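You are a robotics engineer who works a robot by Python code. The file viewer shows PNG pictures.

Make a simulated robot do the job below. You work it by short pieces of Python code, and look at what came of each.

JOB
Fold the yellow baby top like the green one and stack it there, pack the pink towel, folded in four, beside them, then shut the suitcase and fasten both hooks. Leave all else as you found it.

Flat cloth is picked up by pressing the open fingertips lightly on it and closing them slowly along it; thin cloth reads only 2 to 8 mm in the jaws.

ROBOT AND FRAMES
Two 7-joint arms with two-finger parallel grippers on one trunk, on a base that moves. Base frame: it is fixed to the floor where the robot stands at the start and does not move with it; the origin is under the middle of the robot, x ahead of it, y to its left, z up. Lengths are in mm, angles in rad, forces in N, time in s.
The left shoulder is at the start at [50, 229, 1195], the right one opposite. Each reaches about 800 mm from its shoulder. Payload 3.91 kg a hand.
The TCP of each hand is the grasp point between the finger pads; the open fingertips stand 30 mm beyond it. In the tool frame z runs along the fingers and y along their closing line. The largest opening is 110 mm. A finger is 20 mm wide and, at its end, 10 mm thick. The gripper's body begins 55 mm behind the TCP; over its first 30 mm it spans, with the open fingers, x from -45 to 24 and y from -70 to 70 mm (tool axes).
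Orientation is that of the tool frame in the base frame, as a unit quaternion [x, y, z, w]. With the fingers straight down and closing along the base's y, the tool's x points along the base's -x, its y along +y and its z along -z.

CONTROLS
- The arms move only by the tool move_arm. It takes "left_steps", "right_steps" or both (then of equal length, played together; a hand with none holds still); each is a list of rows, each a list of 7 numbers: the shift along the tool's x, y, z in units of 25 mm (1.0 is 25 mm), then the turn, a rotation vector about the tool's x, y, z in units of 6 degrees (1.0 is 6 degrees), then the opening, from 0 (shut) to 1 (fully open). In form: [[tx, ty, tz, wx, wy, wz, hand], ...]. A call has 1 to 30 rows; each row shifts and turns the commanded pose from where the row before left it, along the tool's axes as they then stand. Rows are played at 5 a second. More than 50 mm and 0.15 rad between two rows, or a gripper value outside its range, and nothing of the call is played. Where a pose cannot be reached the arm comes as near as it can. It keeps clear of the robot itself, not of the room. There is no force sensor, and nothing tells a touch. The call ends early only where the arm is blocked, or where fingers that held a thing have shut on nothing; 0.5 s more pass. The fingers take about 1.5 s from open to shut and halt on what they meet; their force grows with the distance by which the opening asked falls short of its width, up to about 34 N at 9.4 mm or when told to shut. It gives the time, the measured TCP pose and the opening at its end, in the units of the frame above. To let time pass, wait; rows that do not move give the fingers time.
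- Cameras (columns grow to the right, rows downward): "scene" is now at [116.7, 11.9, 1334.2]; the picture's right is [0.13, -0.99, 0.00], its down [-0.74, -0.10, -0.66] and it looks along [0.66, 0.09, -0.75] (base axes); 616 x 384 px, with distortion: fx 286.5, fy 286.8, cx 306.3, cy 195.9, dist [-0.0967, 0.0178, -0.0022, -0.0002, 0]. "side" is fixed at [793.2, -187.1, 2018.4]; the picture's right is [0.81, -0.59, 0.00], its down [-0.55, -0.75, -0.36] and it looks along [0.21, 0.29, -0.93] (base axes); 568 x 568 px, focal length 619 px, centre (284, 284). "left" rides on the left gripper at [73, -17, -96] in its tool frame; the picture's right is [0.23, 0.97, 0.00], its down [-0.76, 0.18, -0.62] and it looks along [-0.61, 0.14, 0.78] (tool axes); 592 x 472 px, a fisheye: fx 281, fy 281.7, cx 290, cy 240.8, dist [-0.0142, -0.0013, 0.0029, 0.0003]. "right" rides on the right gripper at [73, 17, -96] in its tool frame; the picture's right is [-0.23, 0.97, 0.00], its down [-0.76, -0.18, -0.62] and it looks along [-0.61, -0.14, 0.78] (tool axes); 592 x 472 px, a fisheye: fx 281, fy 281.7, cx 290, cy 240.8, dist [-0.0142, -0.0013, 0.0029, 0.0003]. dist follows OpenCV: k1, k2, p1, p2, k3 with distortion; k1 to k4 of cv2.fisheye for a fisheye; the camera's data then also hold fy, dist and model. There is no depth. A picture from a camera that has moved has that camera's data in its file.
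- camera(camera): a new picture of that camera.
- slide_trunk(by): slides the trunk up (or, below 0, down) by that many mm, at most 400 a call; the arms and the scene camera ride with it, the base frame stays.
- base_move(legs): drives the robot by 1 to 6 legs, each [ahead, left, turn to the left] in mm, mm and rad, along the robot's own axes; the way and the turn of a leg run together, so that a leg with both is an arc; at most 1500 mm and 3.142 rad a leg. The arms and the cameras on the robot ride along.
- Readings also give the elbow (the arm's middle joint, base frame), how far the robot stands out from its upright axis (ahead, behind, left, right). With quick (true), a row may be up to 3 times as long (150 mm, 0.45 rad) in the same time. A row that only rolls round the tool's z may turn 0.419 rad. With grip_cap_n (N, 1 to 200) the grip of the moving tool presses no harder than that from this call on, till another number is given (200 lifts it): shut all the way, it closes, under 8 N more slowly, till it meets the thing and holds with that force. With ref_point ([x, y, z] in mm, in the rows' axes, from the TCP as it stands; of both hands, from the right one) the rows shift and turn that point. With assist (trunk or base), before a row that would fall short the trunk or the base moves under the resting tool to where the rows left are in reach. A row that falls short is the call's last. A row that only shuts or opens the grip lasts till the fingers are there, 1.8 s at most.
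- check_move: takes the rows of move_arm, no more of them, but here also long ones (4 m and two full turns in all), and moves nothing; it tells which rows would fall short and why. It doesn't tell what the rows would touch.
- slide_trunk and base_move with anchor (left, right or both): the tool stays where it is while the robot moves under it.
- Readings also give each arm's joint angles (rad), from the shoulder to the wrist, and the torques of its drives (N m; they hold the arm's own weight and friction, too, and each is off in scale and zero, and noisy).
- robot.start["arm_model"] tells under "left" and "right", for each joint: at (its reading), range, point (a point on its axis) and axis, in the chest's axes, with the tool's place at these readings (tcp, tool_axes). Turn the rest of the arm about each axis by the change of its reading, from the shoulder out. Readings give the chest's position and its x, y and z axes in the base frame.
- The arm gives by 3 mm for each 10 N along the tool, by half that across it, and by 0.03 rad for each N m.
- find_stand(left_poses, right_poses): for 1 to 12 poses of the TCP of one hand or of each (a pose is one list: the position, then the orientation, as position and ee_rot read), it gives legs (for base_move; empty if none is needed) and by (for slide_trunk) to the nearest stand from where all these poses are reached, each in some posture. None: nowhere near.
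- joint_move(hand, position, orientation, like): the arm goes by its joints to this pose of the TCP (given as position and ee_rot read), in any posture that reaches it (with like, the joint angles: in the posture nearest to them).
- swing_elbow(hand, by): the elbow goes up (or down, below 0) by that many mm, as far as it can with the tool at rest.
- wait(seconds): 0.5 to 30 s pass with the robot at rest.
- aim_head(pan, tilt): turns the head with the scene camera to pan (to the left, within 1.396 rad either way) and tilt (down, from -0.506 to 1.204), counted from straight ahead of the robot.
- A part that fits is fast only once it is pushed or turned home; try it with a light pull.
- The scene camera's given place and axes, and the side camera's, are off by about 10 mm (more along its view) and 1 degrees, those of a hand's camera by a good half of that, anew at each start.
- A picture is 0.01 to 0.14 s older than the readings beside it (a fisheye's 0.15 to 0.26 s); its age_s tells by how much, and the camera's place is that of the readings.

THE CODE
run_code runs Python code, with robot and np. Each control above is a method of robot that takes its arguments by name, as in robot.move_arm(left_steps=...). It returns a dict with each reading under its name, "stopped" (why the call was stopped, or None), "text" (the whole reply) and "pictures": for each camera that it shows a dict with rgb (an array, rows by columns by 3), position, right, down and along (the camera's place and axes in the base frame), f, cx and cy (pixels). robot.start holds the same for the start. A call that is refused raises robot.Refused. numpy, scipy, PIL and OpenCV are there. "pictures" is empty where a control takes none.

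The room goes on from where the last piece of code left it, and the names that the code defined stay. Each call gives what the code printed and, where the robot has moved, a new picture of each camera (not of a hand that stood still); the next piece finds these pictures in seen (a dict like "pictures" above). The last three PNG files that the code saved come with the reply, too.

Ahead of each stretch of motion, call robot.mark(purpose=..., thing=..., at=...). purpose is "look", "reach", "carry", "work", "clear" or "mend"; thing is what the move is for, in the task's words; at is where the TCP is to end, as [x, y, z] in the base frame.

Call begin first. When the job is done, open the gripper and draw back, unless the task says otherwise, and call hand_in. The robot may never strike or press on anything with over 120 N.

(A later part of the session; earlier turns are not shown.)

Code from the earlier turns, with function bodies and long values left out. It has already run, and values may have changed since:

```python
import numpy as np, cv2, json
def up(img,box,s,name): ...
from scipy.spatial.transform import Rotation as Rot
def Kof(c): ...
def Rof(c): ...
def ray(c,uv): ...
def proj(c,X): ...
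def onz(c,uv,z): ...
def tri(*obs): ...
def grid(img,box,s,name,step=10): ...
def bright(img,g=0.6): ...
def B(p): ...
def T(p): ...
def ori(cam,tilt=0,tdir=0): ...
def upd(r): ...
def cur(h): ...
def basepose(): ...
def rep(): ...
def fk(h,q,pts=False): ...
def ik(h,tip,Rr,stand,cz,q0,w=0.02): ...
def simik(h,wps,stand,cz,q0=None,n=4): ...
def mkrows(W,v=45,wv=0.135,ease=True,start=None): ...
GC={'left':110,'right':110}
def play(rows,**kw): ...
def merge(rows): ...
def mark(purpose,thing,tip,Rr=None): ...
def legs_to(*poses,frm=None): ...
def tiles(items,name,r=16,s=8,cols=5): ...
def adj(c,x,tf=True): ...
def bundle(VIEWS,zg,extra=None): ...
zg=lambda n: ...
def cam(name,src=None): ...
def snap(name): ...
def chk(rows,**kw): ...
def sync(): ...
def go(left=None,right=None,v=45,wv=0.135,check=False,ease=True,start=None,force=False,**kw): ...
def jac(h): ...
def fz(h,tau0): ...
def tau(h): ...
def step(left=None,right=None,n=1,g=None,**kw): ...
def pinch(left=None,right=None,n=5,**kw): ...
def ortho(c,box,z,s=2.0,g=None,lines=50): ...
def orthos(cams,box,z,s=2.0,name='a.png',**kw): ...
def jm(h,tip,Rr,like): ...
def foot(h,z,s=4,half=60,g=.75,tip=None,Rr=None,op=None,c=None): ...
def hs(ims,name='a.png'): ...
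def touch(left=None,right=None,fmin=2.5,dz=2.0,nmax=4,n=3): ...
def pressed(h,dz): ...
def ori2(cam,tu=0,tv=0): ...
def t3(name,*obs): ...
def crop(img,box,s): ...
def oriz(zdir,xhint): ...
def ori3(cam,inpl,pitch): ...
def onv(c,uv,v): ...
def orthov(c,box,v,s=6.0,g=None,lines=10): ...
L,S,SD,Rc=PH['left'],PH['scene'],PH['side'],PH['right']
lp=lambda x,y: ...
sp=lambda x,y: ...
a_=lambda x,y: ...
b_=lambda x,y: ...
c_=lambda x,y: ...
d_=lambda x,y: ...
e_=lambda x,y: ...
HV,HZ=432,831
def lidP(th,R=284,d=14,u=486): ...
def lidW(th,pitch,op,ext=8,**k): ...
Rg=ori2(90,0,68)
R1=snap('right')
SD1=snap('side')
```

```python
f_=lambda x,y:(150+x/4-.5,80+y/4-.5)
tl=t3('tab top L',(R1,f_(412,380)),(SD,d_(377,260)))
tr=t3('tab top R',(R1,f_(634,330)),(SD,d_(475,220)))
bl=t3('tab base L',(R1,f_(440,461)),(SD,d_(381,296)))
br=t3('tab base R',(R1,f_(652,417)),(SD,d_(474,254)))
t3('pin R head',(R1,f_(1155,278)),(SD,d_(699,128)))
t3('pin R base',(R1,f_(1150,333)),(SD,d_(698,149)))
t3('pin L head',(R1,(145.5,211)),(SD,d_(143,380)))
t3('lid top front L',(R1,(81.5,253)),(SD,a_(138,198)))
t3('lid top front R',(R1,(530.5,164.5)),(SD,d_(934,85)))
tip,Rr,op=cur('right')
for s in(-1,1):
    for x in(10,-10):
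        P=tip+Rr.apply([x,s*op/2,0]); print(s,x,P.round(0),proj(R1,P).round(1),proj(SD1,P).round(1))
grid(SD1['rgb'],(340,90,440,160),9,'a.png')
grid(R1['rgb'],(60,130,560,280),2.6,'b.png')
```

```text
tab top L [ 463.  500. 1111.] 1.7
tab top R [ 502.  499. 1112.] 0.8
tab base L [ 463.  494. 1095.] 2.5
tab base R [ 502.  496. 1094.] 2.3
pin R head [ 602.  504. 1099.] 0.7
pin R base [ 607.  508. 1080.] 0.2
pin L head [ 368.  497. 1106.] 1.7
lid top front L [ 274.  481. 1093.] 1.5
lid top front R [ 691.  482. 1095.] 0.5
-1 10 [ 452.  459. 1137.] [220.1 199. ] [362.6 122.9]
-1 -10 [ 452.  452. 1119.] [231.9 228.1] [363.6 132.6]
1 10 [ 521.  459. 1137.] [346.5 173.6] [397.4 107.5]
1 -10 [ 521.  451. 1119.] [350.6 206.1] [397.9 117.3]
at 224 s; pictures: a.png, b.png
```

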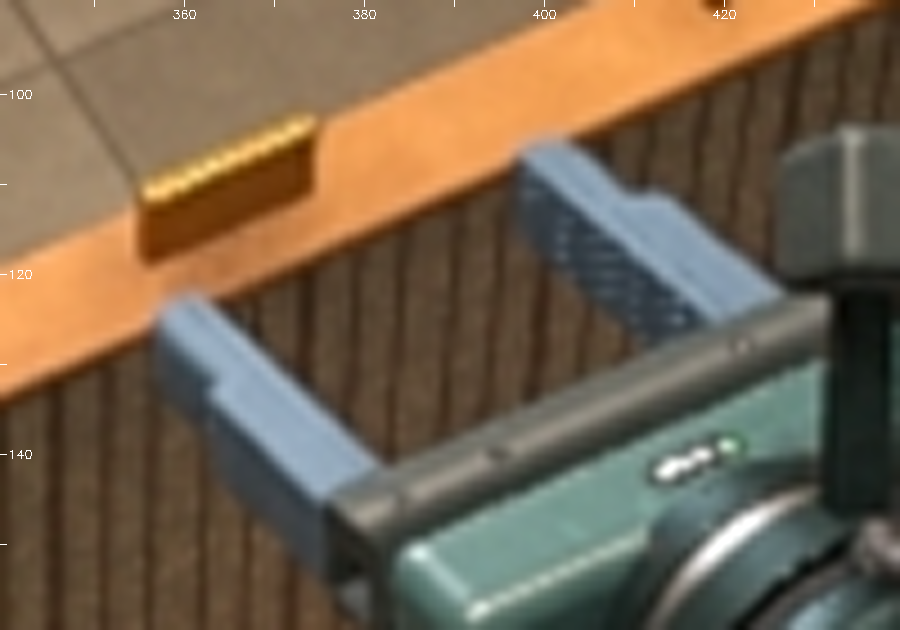

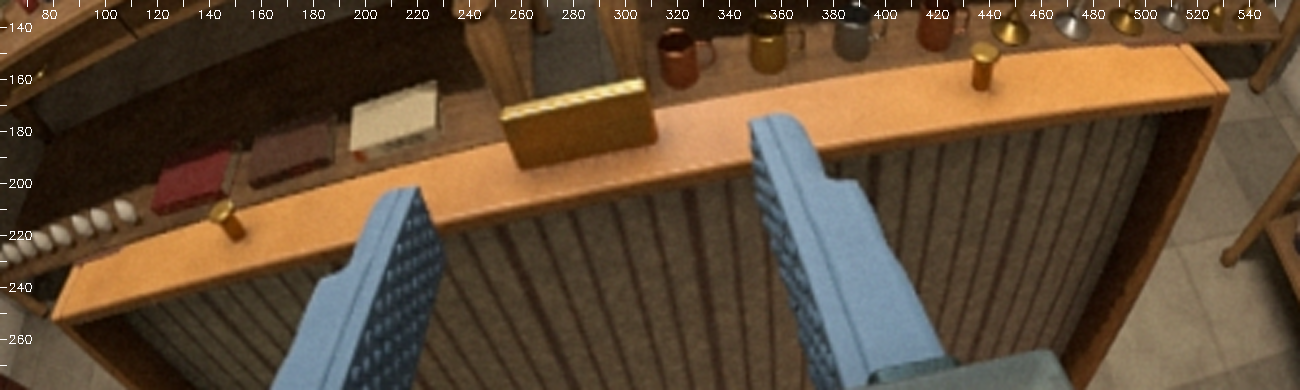

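```python
HV,HZ=430,830
w=lidW(101,68,58,R=285,u=483); print(w[0])
mark('reach','suitcase lid tab',w[0],w[1])
go(right=[w],v=22)
r=upd(robot.move_arm(right_steps=[[0,0,0,0,0,0,0]],grip_cap_n=12)); GC['right']=0
print(r['stopped']); rep()
R2=snap('right'); SD2=snap('side')
hs([crop(R2['rgb'],(190,130,390,280),4),crop(SD2['rgb'],(335,80,415,150),8)],'a.png')
```

```text
[ 483.    505.54 1104.1 ]
None
t 226.9 stopped None base [ 431.8 -277.7   90.2] chest z 1194.4 out [790.0, 300.0, 500.0, 330.0]
  left tip [329.7  70.3 931.1] open 40.4 cam az -132 z [ 0.2   0.42 -0.89] elbow [ -10.  -36. 1076.]
     q [ 1.    0.81 -1.32  2.48  0.77 -1.55  0.85] tau [ 8.04 -0.13  5.33  2.04 -0.27  0.05  0.05]
  right tip [ 481.9  505.4 1105.1] open 40.0 cam az 90 z [-0.    0.93 -0.37] elbow [ 686.   81. 1209.]
     q [ 1.63  0.15 -1.72  0.97  0.56 -0.84 -1.81] tau [14.65  0.73  5.14 -2.21 -0.18 -0.41  0.06]
at 227 s; pictures: scene, right, side, a.png
```

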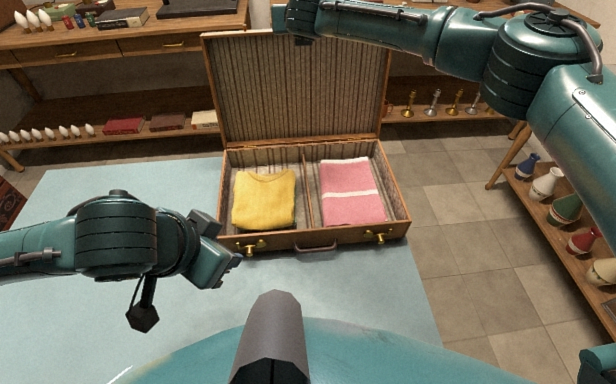

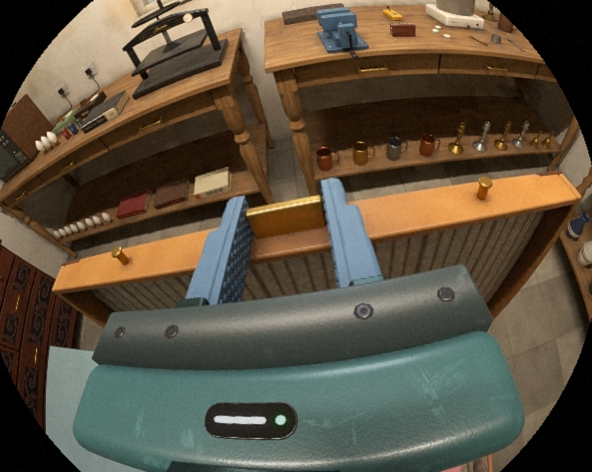

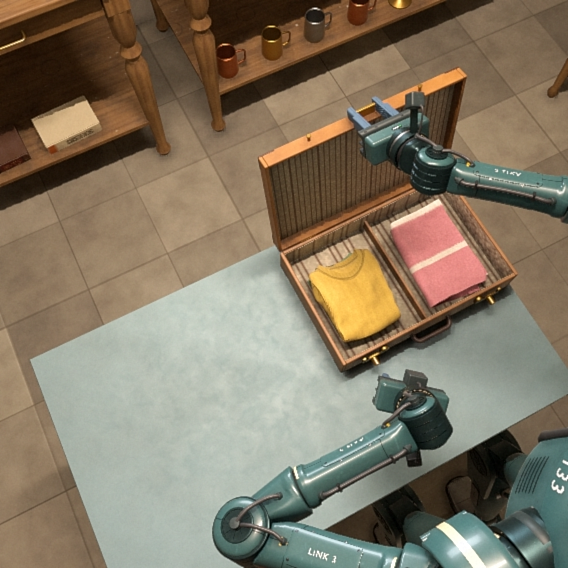

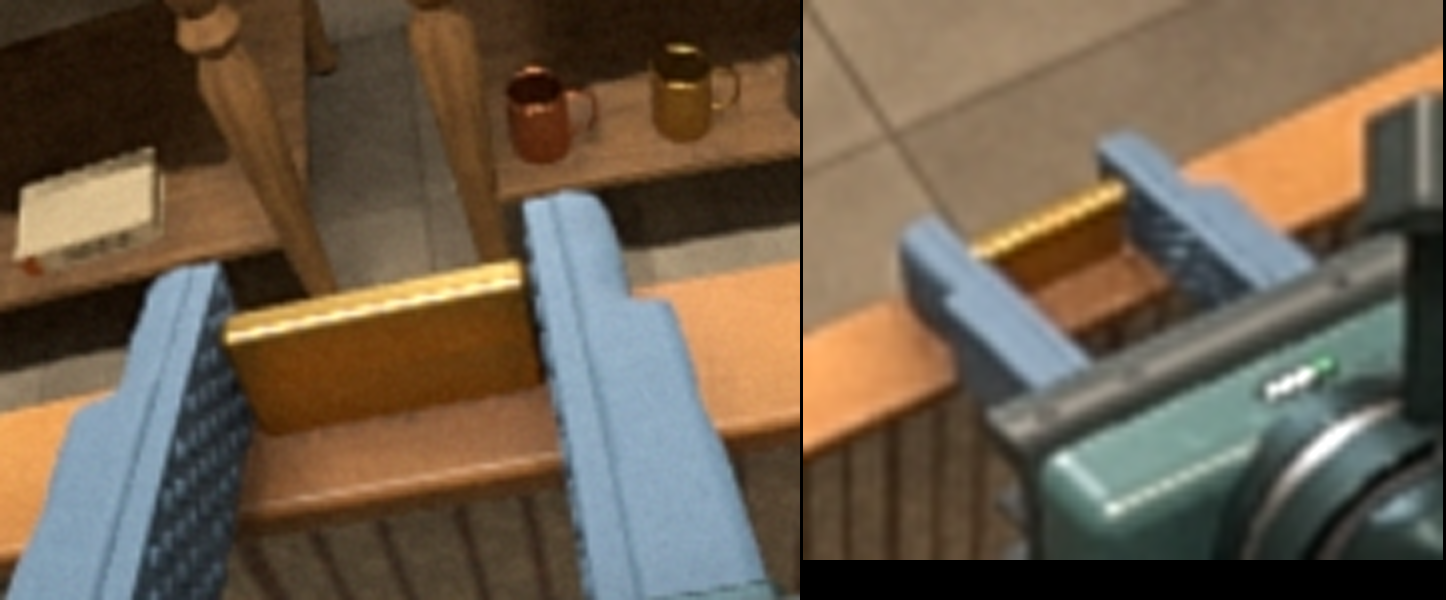

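```python
g_=lambda x,y:(190+x/4-.5,130+y/4-.5)
tip,Rr,op=cur('right')
def onplane(c,uv,p,n):
    d=ray(c,uv); return c['position']+d*((p-c['position'])@n)/(d@n)
ny=Rr.apply([0,1,0])
for nm,uv,s in(('top L',g_(224,332),-1),('base L',g_(262,436),-1),('top R',g_(523,270),1),('base R',g_(547,388),1),('fingertip L',g_(220,266),-1),('fingertip R',g_(525,201),1)):
    P=onplane(R2,uv,tip+ny*s*20,ny); print(nm,P.round(1),Rr.inv().apply(P-tip).round(1))
t3('top L',(R2,g_(224,332)),(R1,f_(412,380)))
t3('base L',(R2,g_(262,436)),(R1,f_(440,461)))
t3('top R',(R2,g_(523,270)),(R1,f_(634,330)))
t3('lid front L',(R2,(53,293)),(R1,(81.5,253)))
t3('lid front R',(R2,(580,201)),(R1,(530.5,164.5)))
```

```text
top L [ 461.9  497.5 1113.1] [  4.6 -20.  -10.3]
base L [ 461.9  491.1 1097.2] [-12.6 -20.  -10.3]
top R [  513.6 -2419.8  4781. ] [ 2330.4    20.  -4079. ]
base R [500.8 742.7 700.2] [-288.1   20.   370.4]
fingertip L [ 461.9  506.9 1115.2] [  9.9 -20.   -2.3]
fingertip R [ 502.   479.6 1146.4] [ 28.8  20.  -39.3]
top L [ 462.  499. 1110.] 1.4
base L [ 463.  491. 1097.] 1.4
top R [ 501.  504. 1106.] 0.9
lid front L [ 289.  472. 1103.] 0.3
lid front R [ 683.  477. 1100.] 1.0
at 227 s; pictures: none, as the robot has not moved
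```

```python
off=np.array([-2.7,0,-7.5]); tip,Rr,op=cur('right'); P0=tip+Rr.apply(off); P0[0]=482.5
H=np.array([P0[0],430,830.])
def arcW(dth,spd):
    P=H+Rot.from_euler('x',dth,degrees=True).apply(P0-H)
    Rr=ori2(90,0,68-20*min(dth,101)/101)
    return (P-Rr.apply(off),Rr,0,spd)
W=[arcW(d,32 if d<=88 else 14) for d in list(range(8,89,8))+[94,100.5]]
for w in W: print(w[0].round(1))
mark('work','suitcase lid',W[-1][0],W[-1][1])
tau0=tau('right')
go(right=W)
rep()
R3=snap('right'); SD3=snap('side'); S3=snap('scene'); L3=snap('left')
hs([crop(L3['rgb'],(110,70,430,260),3.5)],'a.png')
```

```text
[ 482.5  466.4 1111.5]
[ 482.5  426.8 1112.5]
[ 482.5  387.5 1108. ]
[ 482.5  349.1 1098.1]
[ 482.5  312.5 1082.9]
[ 482.5  278.3 1062.7]
[ 482.5  247.2 1038. ]
[ 482.5  219.8 1009.3]
[482.5 196.6 977. ]
[482.5 178.1 941.7]
[482.5 164.7 904.3]
[482.5 158.1 875.2]
[482.5 154.4 843.1]
NOTE right ends 7.8 mm off 
t 231.5 stopped None base [ 431.9 -277.8   90.2] chest z 1194.5 out [440.0, 300.0, 500.0, 390.0]
  left tip [329.7  69.5 931.4] open 40.4 cam az -132 z [ 0.2   0.42 -0.89] elbow [ -10.  -36. 1076.]
     q [ 1.    0.81 -1.32  2.48  0.76 -1.55  0.85] tau [ 7.52  0.14  5.21  1.71 -0.37  0.1   0.04]
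  right tip [483.2 148.  847.6] open 40.0 cam az 90 z [-0.    0.75 -0.66] elbow [ 754.   54. 1105.]
     q [ 1.3   0.37 -2.06  2.09  0.23 -1.56 -1.1 ] tau [ 8.36  1.27  4.84 -3.21 -0.31  0.35 -0.01]
at 232 s; pictures: scene, right, side, a.png
```

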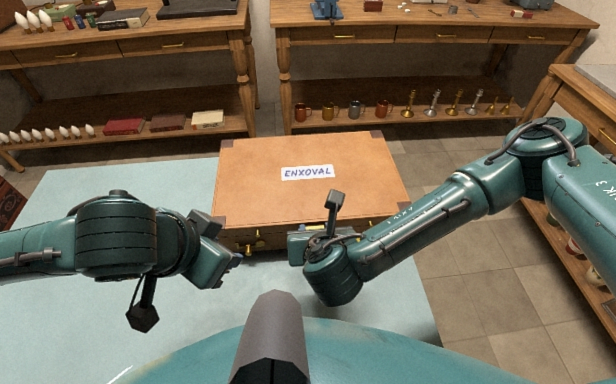

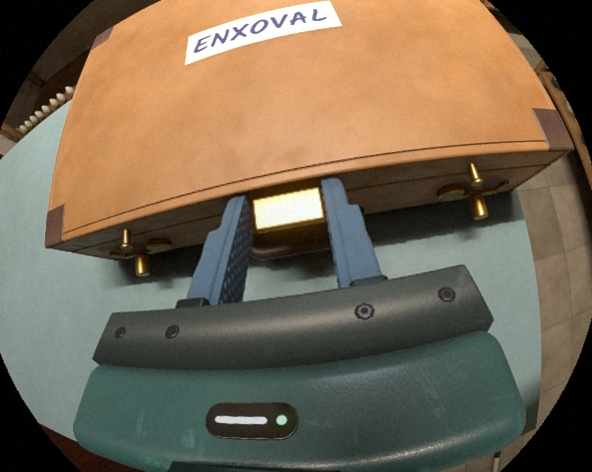

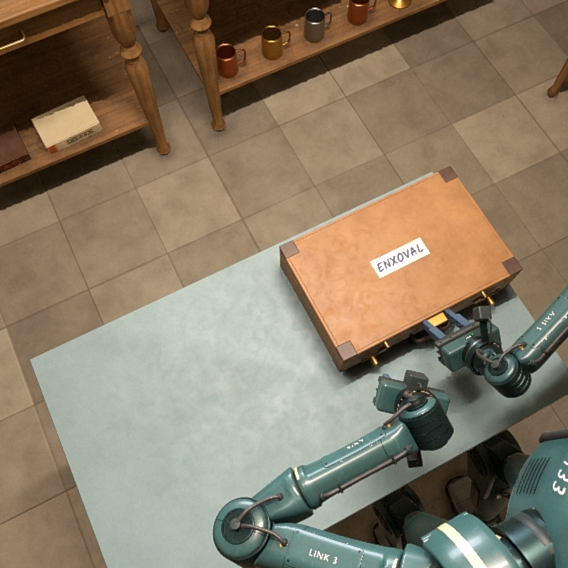

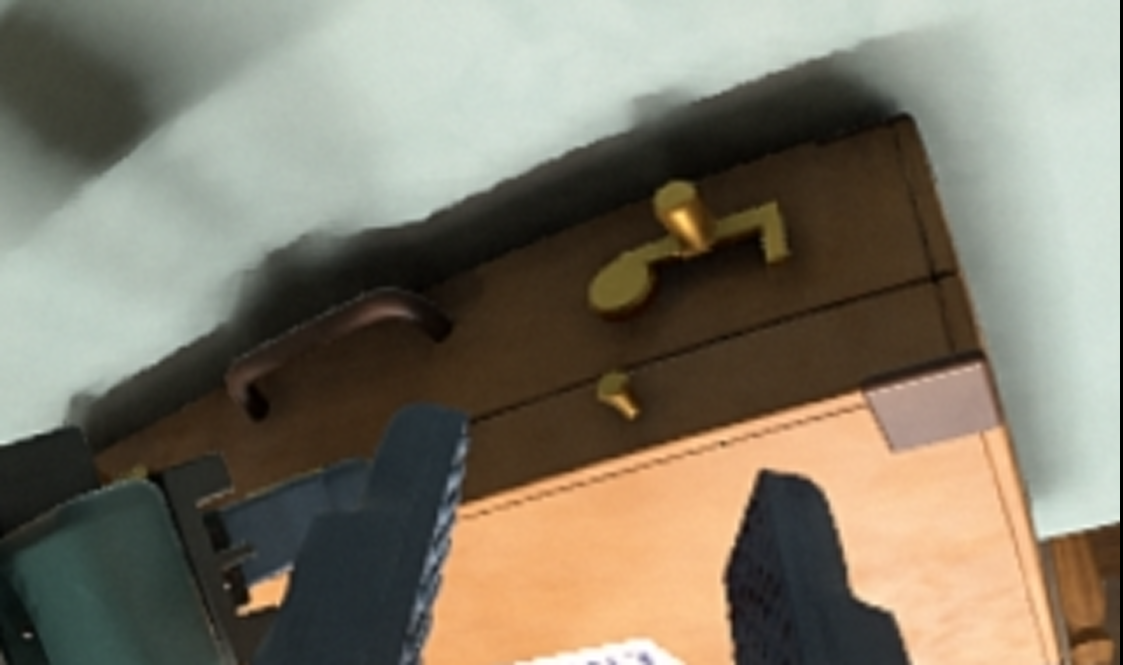

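```python
def hookR(h,lean,p=30):
    l,p=np.radians(lean),np.radians(p); s=1 if h=='left' else -1
    return oriz((s*np.sin(l)*np.cos(p),np.sin(p),-np.cos(l)*np.cos(p)),(0,-s,0))
RL=hookR('left',45); KL=np.array([346,141,792.])
pre=KL-RL.apply([0,0,38])
Wl=[(pre,RL,26)]
simik('left',Wl+[(KL,RL,26),((364,141,826),hookR('left',32),14)],basepose(),1195)
cmdR=(W[-1][0],W[-1][1],0)
Wr=[(W[-1][0]+np.array([0,-5,1.5]),W[-1][1],0)]
go(left=Wl,right=Wr,start={'right':cmdR},check=True)
t3('pin head',(L3,(110+614/3.5-.5,70+388/3.5-.5)),(R3,(126,245)))
hs([crop(R3['rgb'],(90,215,190,290),7),crop(R3['rgb'],(430,150,530,225),7)],'a.png')
```

```text
l [323. 122. 815.] err 0 0 q [ 0.29  0.98 -0.99  2.08  0.62 -0.48  1.28] elb [ -45. -165. 1019.] wr [188.  12. 950.] ext 344
l [346. 141. 792.] err 0 0 q [ 0.33  0.85 -1.03  1.96  0.6  -0.49  1.25] elb [ -20. -149.  994.] wr [211.  31. 927.] ext 373
l [364 141 826] err 0 0 q [ 0.44  0.75 -1.04  2.1   0.46 -0.94  1.34] elb [   2. -119.  984.] wr [263.  31. 988.] ext 338
rows 10 every row is in reach
pin head [370. 146. 846.] 2.7
at 232 s; pictures: scene, side, a.png
```

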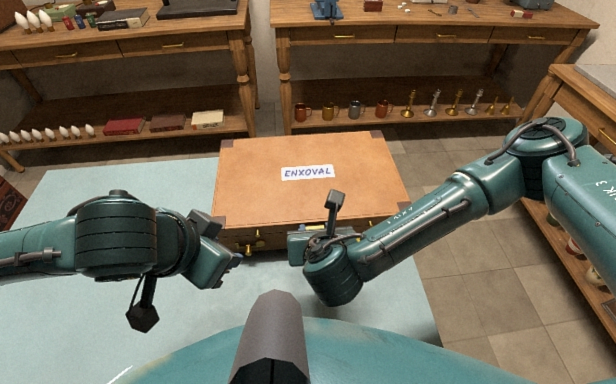

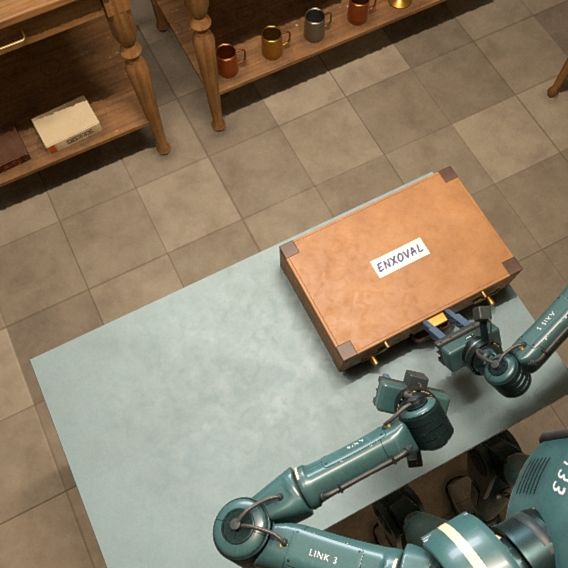

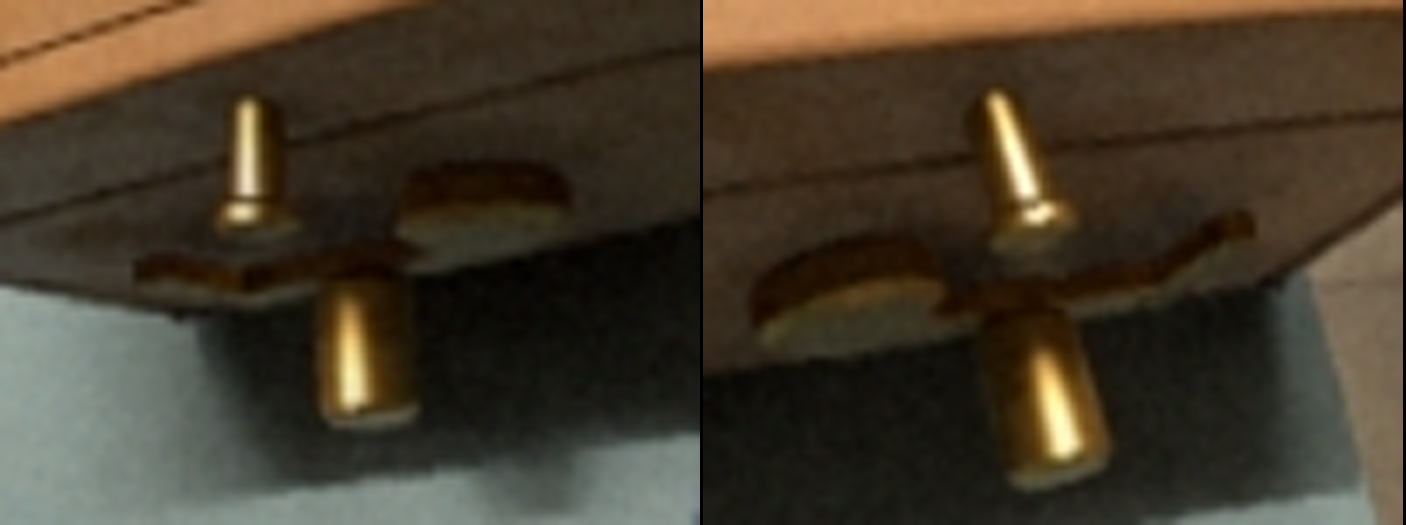

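```python
mark('reach','left hook',KL,RL)
go(left=Wl,right=Wr,start={'right':cmdR},v=30)
rep()
L4=snap('left'); R4=snap('right'); S4=snap('scene'); SD4=snap('side')
grid(L4['rgb'],(170,80,430,300),4,'a.png')
```

```text
t 234.1 stopped None base [ 431.8 -277.7   90.2] chest z 1195.1 out [440.0, 300.0, 550.0, 390.0]
  left tip [322.6 122.7 814.7] open 25.4 cam az -68 z [ 0.62  0.5  -0.61] elbow [ -51. -152. 1030.]
     q [ 0.4   1.   -1.12  2.07  0.55 -0.44  1.39] tau [5.91 2.56 5.35 3.88 0.01 0.54 0.02]
  right tip [483.2 148.1 847.6] open 39.8 cam az 90 z [-0.    0.75 -0.66] elbow [ 754.   54. 1105.]
     q [ 1.29  0.37 -2.06  2.09  0.23 -1.56 -1.1 ] tau [ 8.13 -0.11  4.67 -0.35  0.04  0.2   0.06]
at 234 s; pictures: scene, left, side, a.png
```

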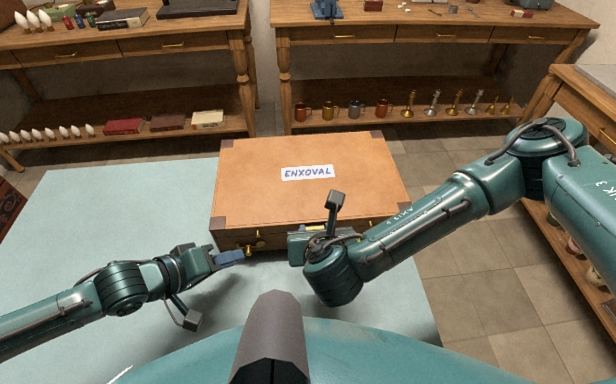

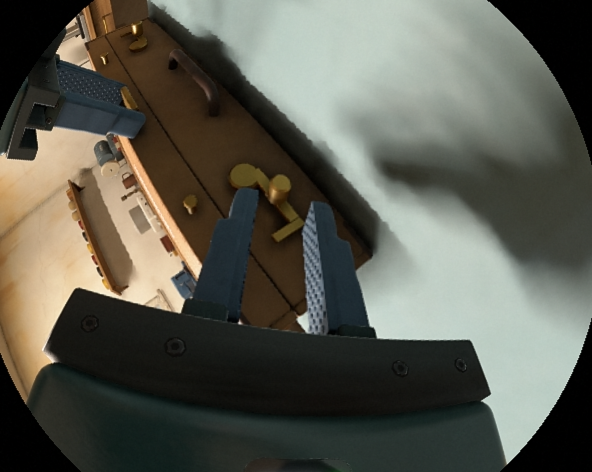

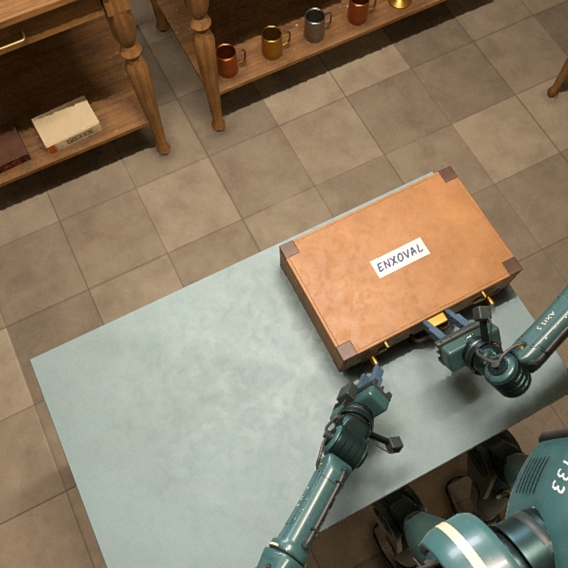

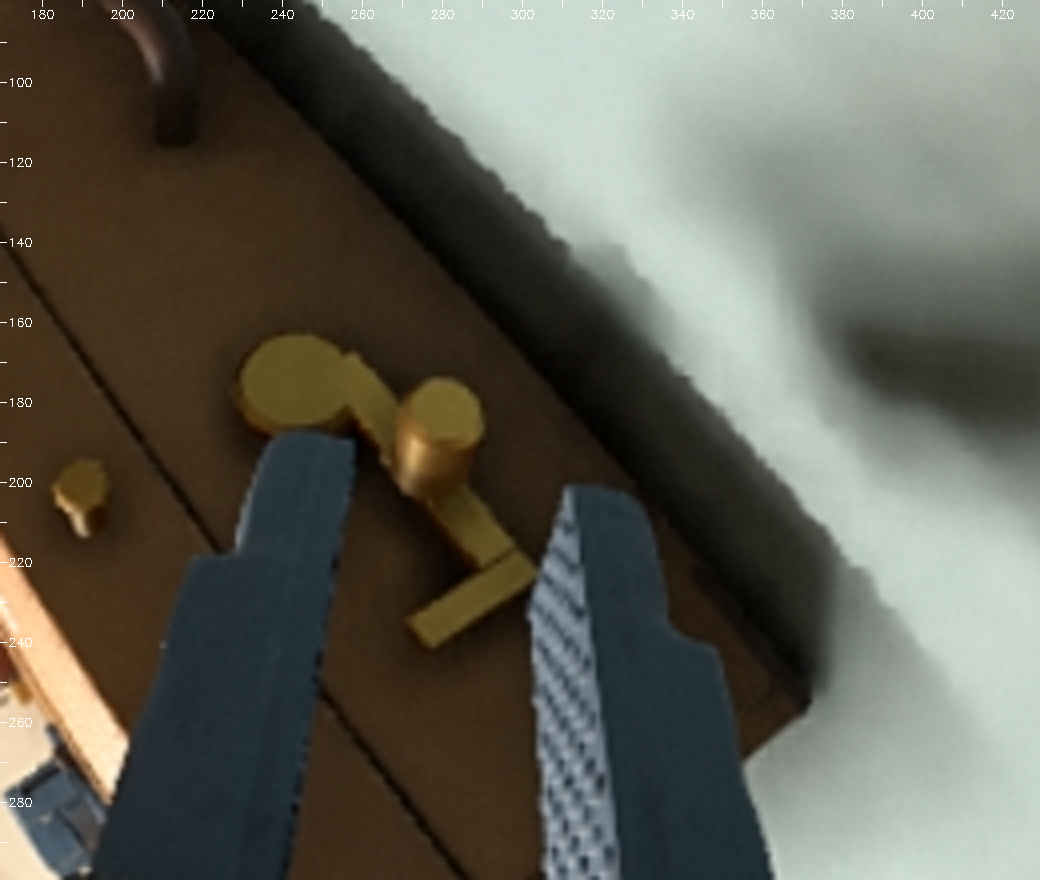

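```python
h_=lambda x,y:(170+x/4-.5,80+y/4-.5)
i_=lambda x,y:(110+x/3.5-.5,70+y/3.5-.5)
j_=lambda x,y:(90+x/7-.5,215+y/7-.5)
print(L4['position'],L3['position'])
t3('knob end',(L4,h_(445,411)),(L3,i_(675,198)))
t3('pivot',(L4,h_(299,381)),(L3,i_(619,286)))
t3('pin head',(L4,h_(83,484)),(L3,i_(613,387)))
t3('L corner',(L4,h_(541,576)),(L3,i_(777,202)))
t3('case bottom corner',(L4,h_(812,705)),(L3,i_(912,116)))
t3('knob end 3',(L4,h_(445,411)),(L3,i_(675,198)),(R3,j_(370,420)))
t3('pivot 3',(L4,h_(299,381)),(L3,i_(619,286)),(R3,j_(486,222)))
t3('pin head 3',(L4,h_(83,484)),(L3,i_(613,387)),(R3,j_(258,230)))
t3('knob end sd',(L4,h_(445,411)),(SD,e_(238,470)))
tip,Rr,op=cur('left')
for s in(-1,1):
    for x in(10,-10):
        P=tip+Rr.apply([x,s*op/2,0]); print(s,x,P.round(0),((proj(L4,P)+.5-[170,80])*4).round(0),proj(SD4,P).round(1))
hs([orthov(L4,(300,760,400,860),155,7)],'a.png')
grid(SD4['rgb'],(345,330,415,400),12,'b.png')
```

```text
[284.79  -1.47 869.02] [ 271.85  -37.71 1001.45]
knob end [344. 138. 795.] 0.7
pivot [371. 158. 802.] 1.5
pin head [370. 152. 844.] 1.1
L corner [319. 155. 792.] 1.2
case bottom corner [274. 163. 763.] 0.5
knob end 3 [343. 133. 797.] 3.1
pivot 3 [369. 152. 805.] 2.9
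pin head 3 [368. 145. 845.] 4.0
knob end sd [343. 136. 796.] 1.0
-1 10 [335. 114. 820.] [355. 444.] [380.5 372.3]
-1 -10 [328. 131. 827.] [331. 578.] [373.4 365.5]
1 10 [317. 114. 802.] [561. 483.] [371.5 378.3]
1 -10 [310. 131. 809.] [522. 612.] [364.5 371.6]
at 234 s; pictures: a.png, b.png
```

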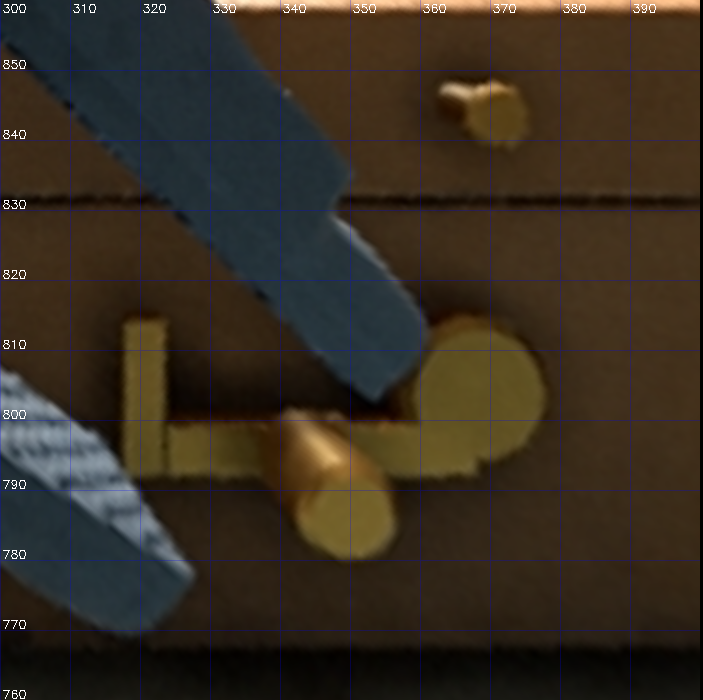

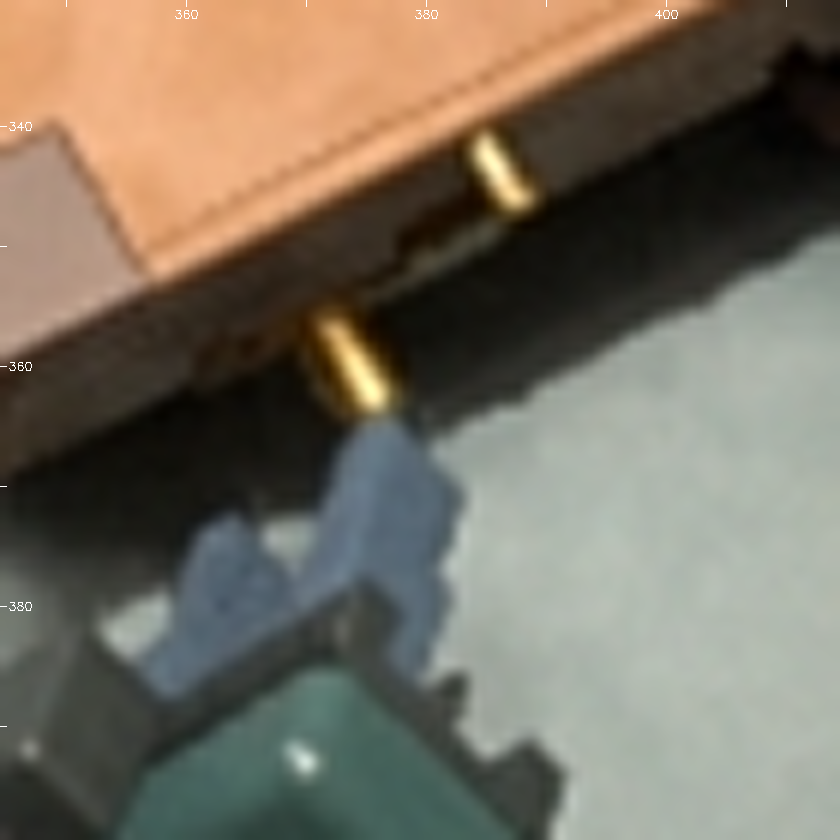

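```python
def hookW(h,piv,k0,phi,lean,op,tv,beyond=8,spd=None):
    s=1 if h=='left' else -1; a=np.radians(phi)*s
    du,dz=k0[0]-piv[0],k0[1]-piv[1]
    ku,kz=piv[0]+du*np.cos(a)+dz*np.sin(a),piv[1]-du*np.sin(a)+dz*np.cos(a)
    l=np.radians(lean)
    w=(np.array([ku+s*beyond*np.sin(l),tv,kz-beyond*np.cos(l)]),hookR(h,lean),op)
    return w+(spd,) if spd else w
pivL,kL=(368.5,803.7),(343.2,796)
w=hookW('left',pivL,kL,0,45,26,139.5); print(w[0],hookW('left',pivL,kL,90,32,26,139.5)[0])
mark('reach','left hook',w[0],w[1])
go(left=[w],v=16)
tl0=tau('left')
step(left=(0,0,0),g=12)
rep()
L5=snap('left'); SD5=snap('side')
hs([crop(L5['rgb'],(170,120,390,320),4),crop(SD5['rgb'],(345,330,415,400),8)],'a.png')
```

```text
[348.86 139.5  790.34] [365.04 139.5  822.22]
t 236.5 stopped None base [ 431.8 -277.7   90.2] chest z 1195.1 out [440.0, 300.0, 520.0, 390.0]
  left tip [349.5 138.8 790.6] open 12.2 cam az -68 z [ 0.62  0.5  -0.61] elbow [ -24. -136. 1003.]
     q [ 0.41  0.87 -1.14  1.95  0.54 -0.46  1.37] tau [5.43 2.31 4.51 3.93 0.11 0.33 0.03]
  right tip [483.2 148.1 847.6] open 39.8 cam az 90 z [-0.    0.75 -0.66] elbow [ 754.   54. 1105.]
     q [ 1.29  0.37 -2.06  2.09  0.23 -1.56 -1.1 ] tau [ 7.81 -0.12  4.7  -0.34  0.08  0.26  0.03]
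at 236 s; pictures: scene, left, side, a.png
```

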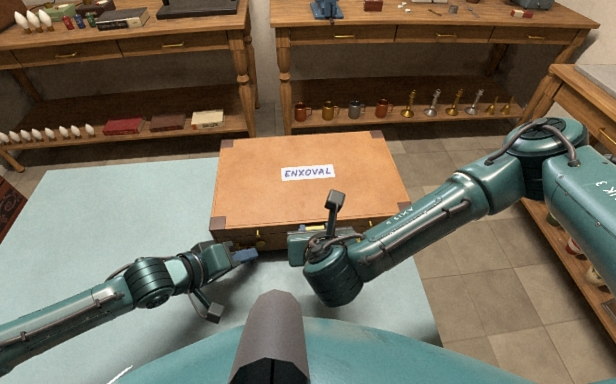

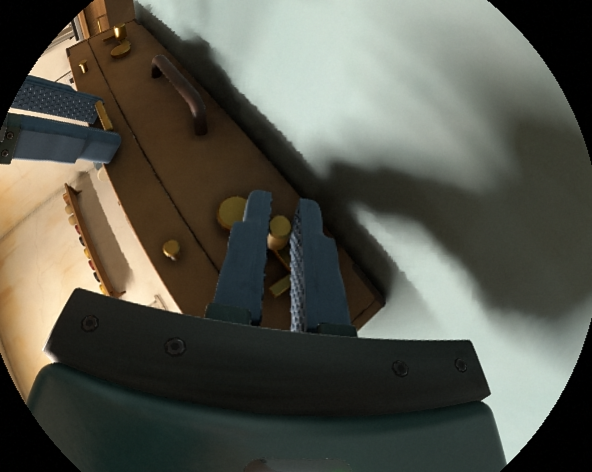

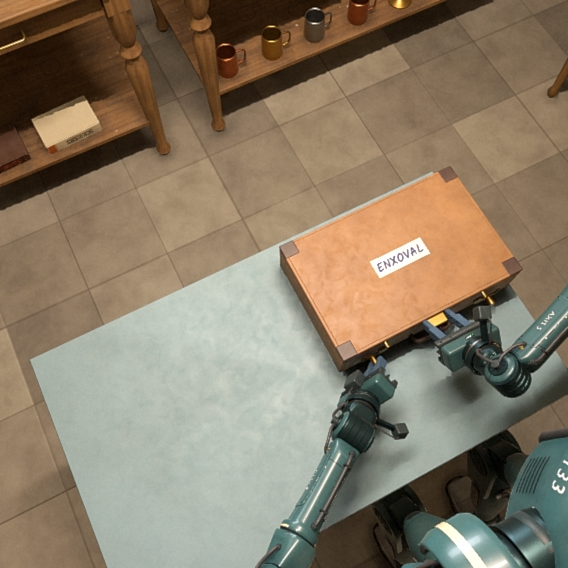

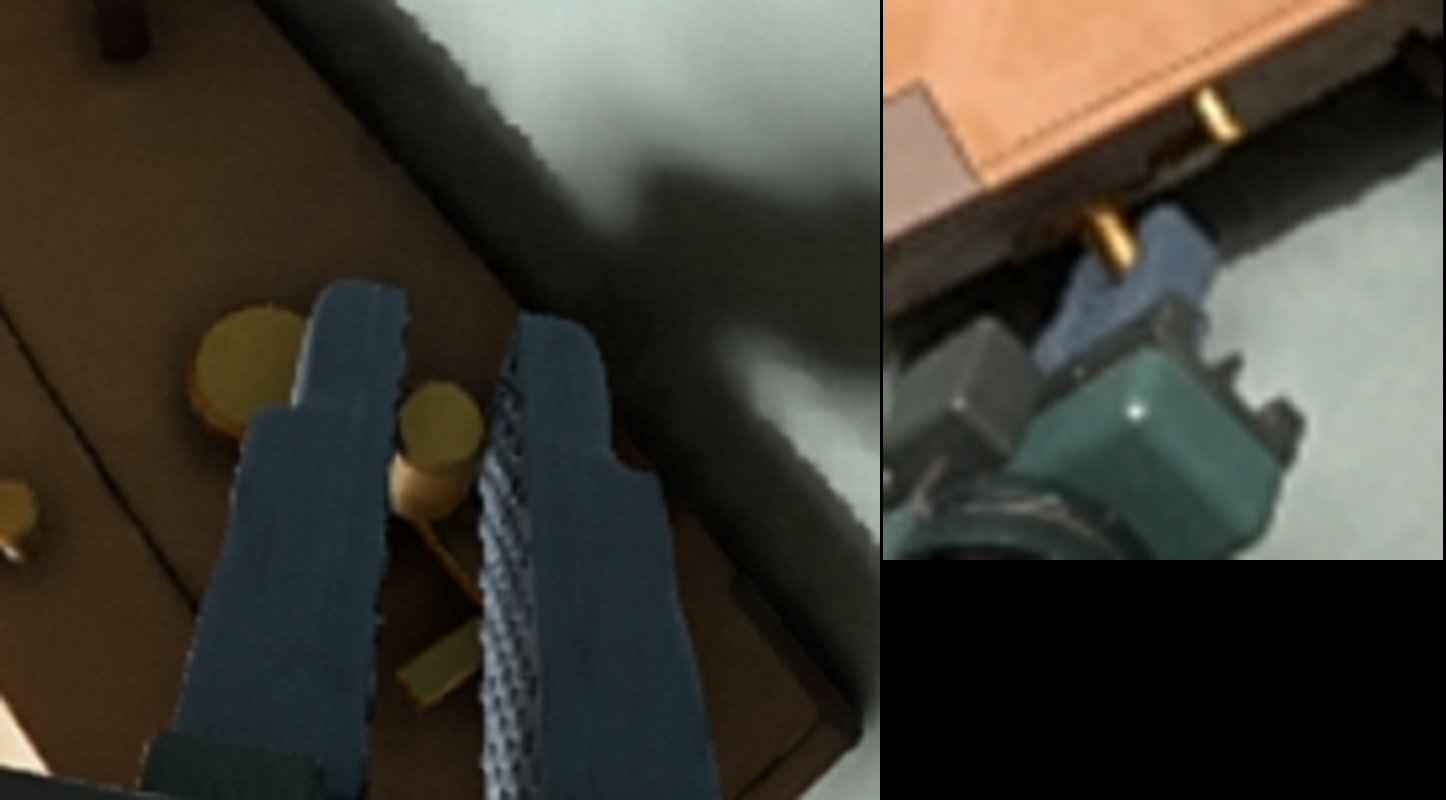

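```python
k_=lambda x,y:(170+x/4-.5,120+y/4-.5)
t3('knob end',(L4,h_(445,411)),(L3,i_(675,198)),(L5,k_(441,424)))
t3('knob end45',(L4,h_(445,411)),(L5,k_(441,424)))
t3('Ltip a',(L4,h_(407,621)),(L5,k_(397,675)))
t3('Ltip b',(L4,h_(432,650)),(L5,k_(421,709)))
t3('case corner',(L4,h_(812,705)),(L5,k_(862,737)))
for v in(153,155,157,159):
    print(v,'piv',onv(L4,h_(299,381),v).round(1),onv(L5,k_(264,366),v).round(1),'tipa',onv(L4,h_(407,621),v).round(1),onv(L5,k_(397,675),v).round(1))
for v in(135,137,139,141):
    print(v,'knob',onv(L4,h_(445,411),v).round(1),onv(L5,k_(441,424),v).round(1))
hs([orthov(L5,(300,760,400,860),156,7)],'a.png')
```

```text
knob end [344. 138. 795.] 0.8
knob end45 [344. 140. 794.] 0.7
Ltip a [324. 155. 814.] 0.6
Ltip b [318. 156. 814.] 1.4
case corner [274. 166. 761.] 0.5
153 piv [366.9 153.  804.4] [368.1 153.  804.6] tipa [322.9 153.  815. ] [323.7 153.  815.3]
155 piv [368.  155.  803.6] [368.9 155.  804. ] tipa [323.4 155.  814.3] [323.9 155.  814.8]
157 piv [369.  157.  802.7] [369.7 157.  803.4] tipa [323.9 157.  813.6] [324.  157.  814.4]
159 piv [370.1 159.  801.9] [370.5 159.  802.8] tipa [324.4 159.  812.9] [324.2 159.  813.9]
135 knob [341.6 135.  797. ] [342.9 135.  796.9]
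137 knob [342.5 137.  795.9] [343.4 137.  796.1]
139 knob [343.3 139.  794.8] [343.9 139.  795.3]
141 knob [344.1 141.  793.8] [344.4 141.  794.5]
at 236 s; pictures: a.png
```

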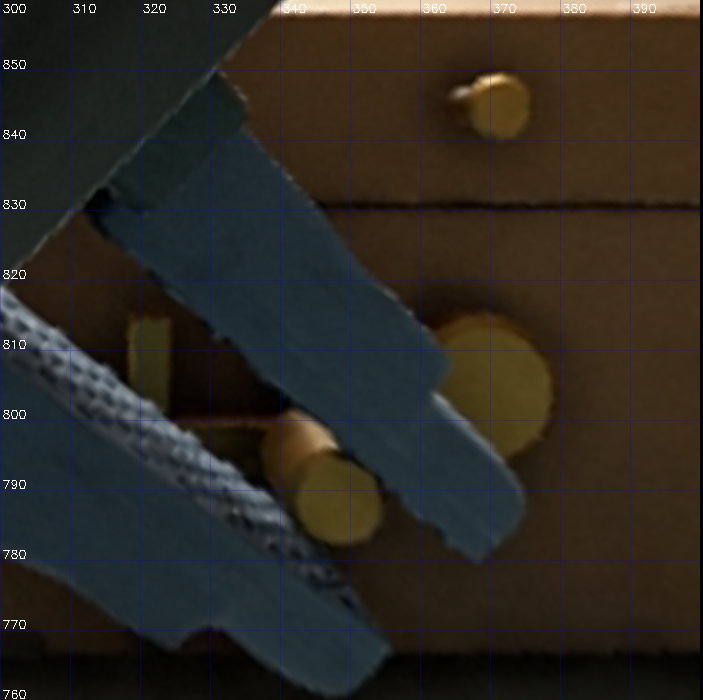

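```python
pivL,kL=(369.2,803.8),(343.8,796.1)
step(left=(0,0,0),g=8.8)
WL=[hookW('left',pivL,kL,ph,45-13*ph/92,8.8,139,spd=6) for ph in(12,24,36,48,60,72,82,92)]
mark('work','left hook',WL[-1][0],WL[-1][1])
tl0=tau('left')
go(left=WL)
rep(); print(WL[-1][0])
L6=snap('left'); SD6=snap('side'); R6=snap('right'); S6=snap('scene')
hs([orthov(L6,(310,770,410,870),156,7),crop(R6['rgb'],(70,195,200,300),6)],'a.png')
```

```text
t 239.2 stopped None base [ 431.8 -277.7   90.2] chest z 1195.0 out [440.0, 300.0, 500.0, 390.0]
  left tip [363.5 138.9 822.6] open 12.6 cam az -73 z [ 0.45  0.5  -0.74] elbow [  -2. -109.  994.]
     q [ 0.51  0.77 -1.12  2.09  0.44 -0.92  1.41] tau [ 8.94 -0.99  5.84  4.9  -0.12  1.38  0.03]
  right tip [483.2 148.1 847.6] open 39.8 cam az 90 z [-0.    0.75 -0.66] elbow [ 754.   54. 1105.]
     q [ 1.29  0.37 -2.06  2.09  0.23 -1.56 -1.1 ] tau [ 7.82 -0.09  4.7  -0.16 -0.01  0.36  0.  ]
[366.63 139.   822.67]
at 239 s; pictures: scene, left, side, a.png
```

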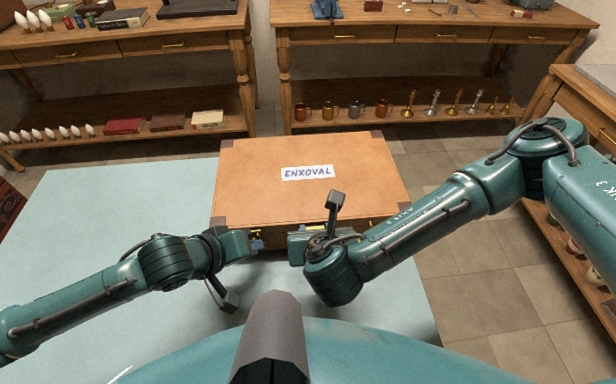

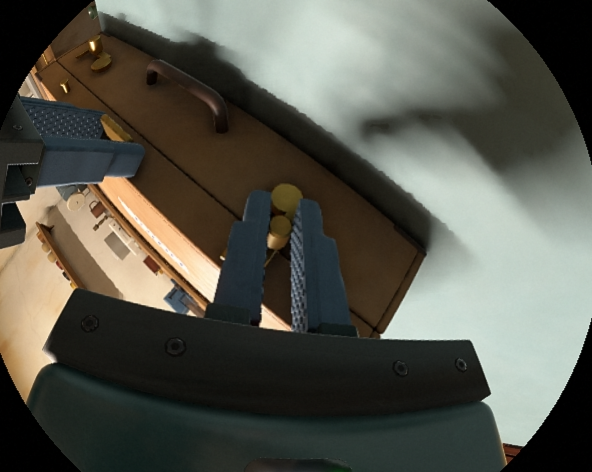

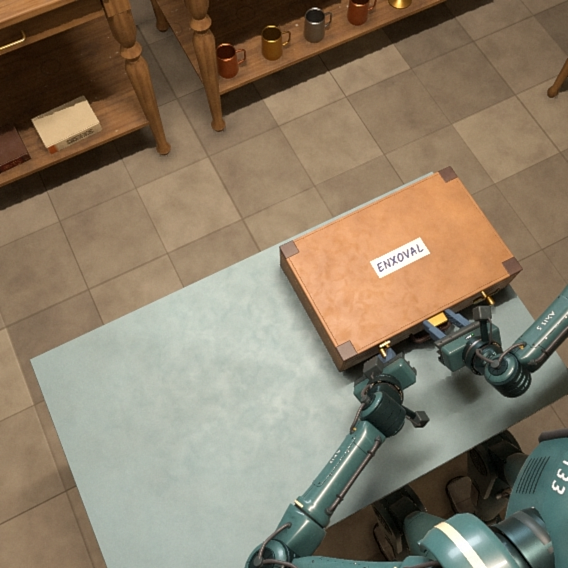

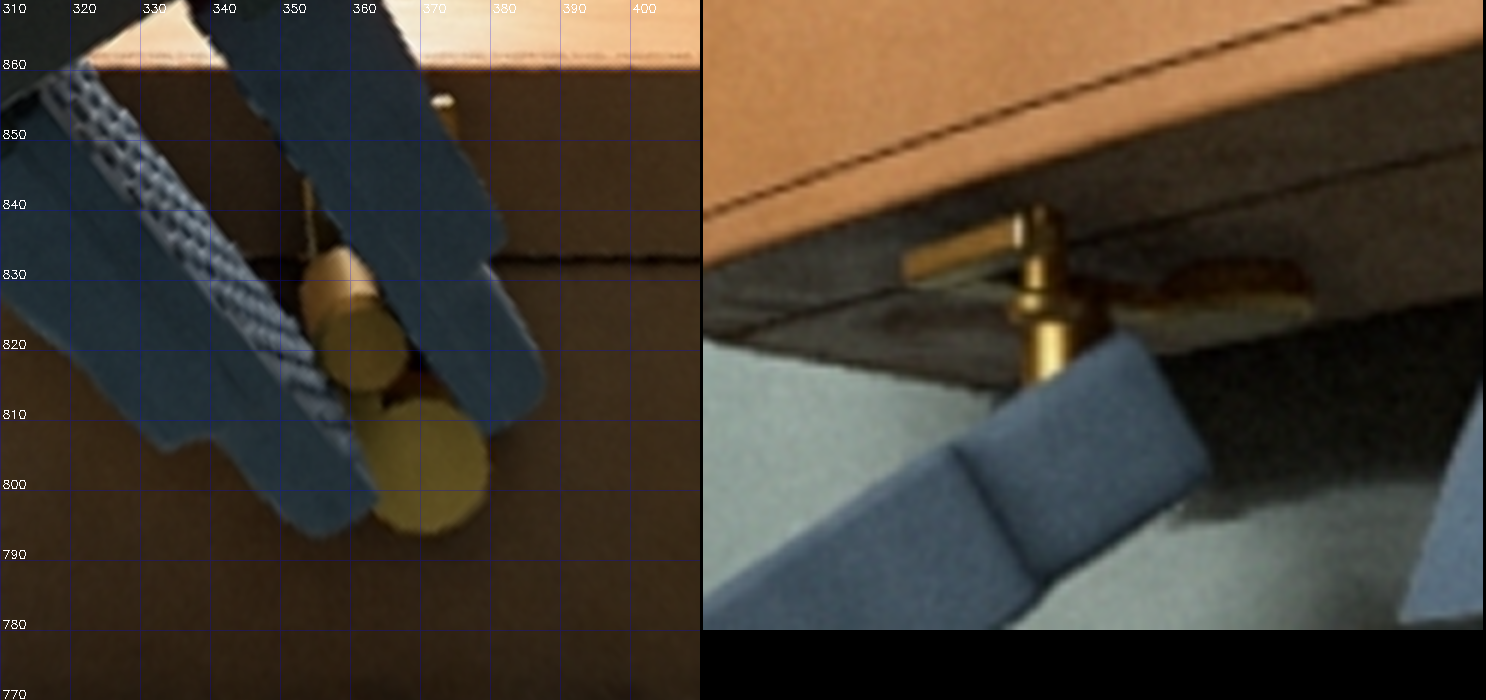

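```python
step(left=(4.5,0,0.7),n=3)
rep()
L7=snap('left'); SD7=snap('side'); R7=snap('right'); S7=snap('scene')
hs([orthov(L7,(310,770,410,870),156,7),crop(R7['rgb'],(70,195,200,300),6)],'a.png')
```

```text
t 240.0 stopped None base [ 431.8 -277.7   90.2] chest z 1194.9 out [440.0, 300.0, 500.0, 390.0]
  left tip [366.1 138.8 822.7] open 12.6 cam az -73 z [ 0.45  0.5  -0.74] elbow [   1. -108.  992.]
     q [ 0.51  0.76 -1.12  2.09  0.43 -0.93  1.41] tau [ 8.72 -3.72  5.54  6.31 -0.01  1.86  0.07]
  right tip [483.2 148.1 847.6] open 39.8 cam az 90 z [-0.    0.75 -0.66] elbow [ 754.   54. 1106.]
     q [ 1.29  0.37 -2.06  2.09  0.23 -1.56 -1.1 ] tau [ 8.   -0.4   4.79 -0.27 -0.05  0.57  0.02]
at 240 s; pictures: scene, side, a.png
```

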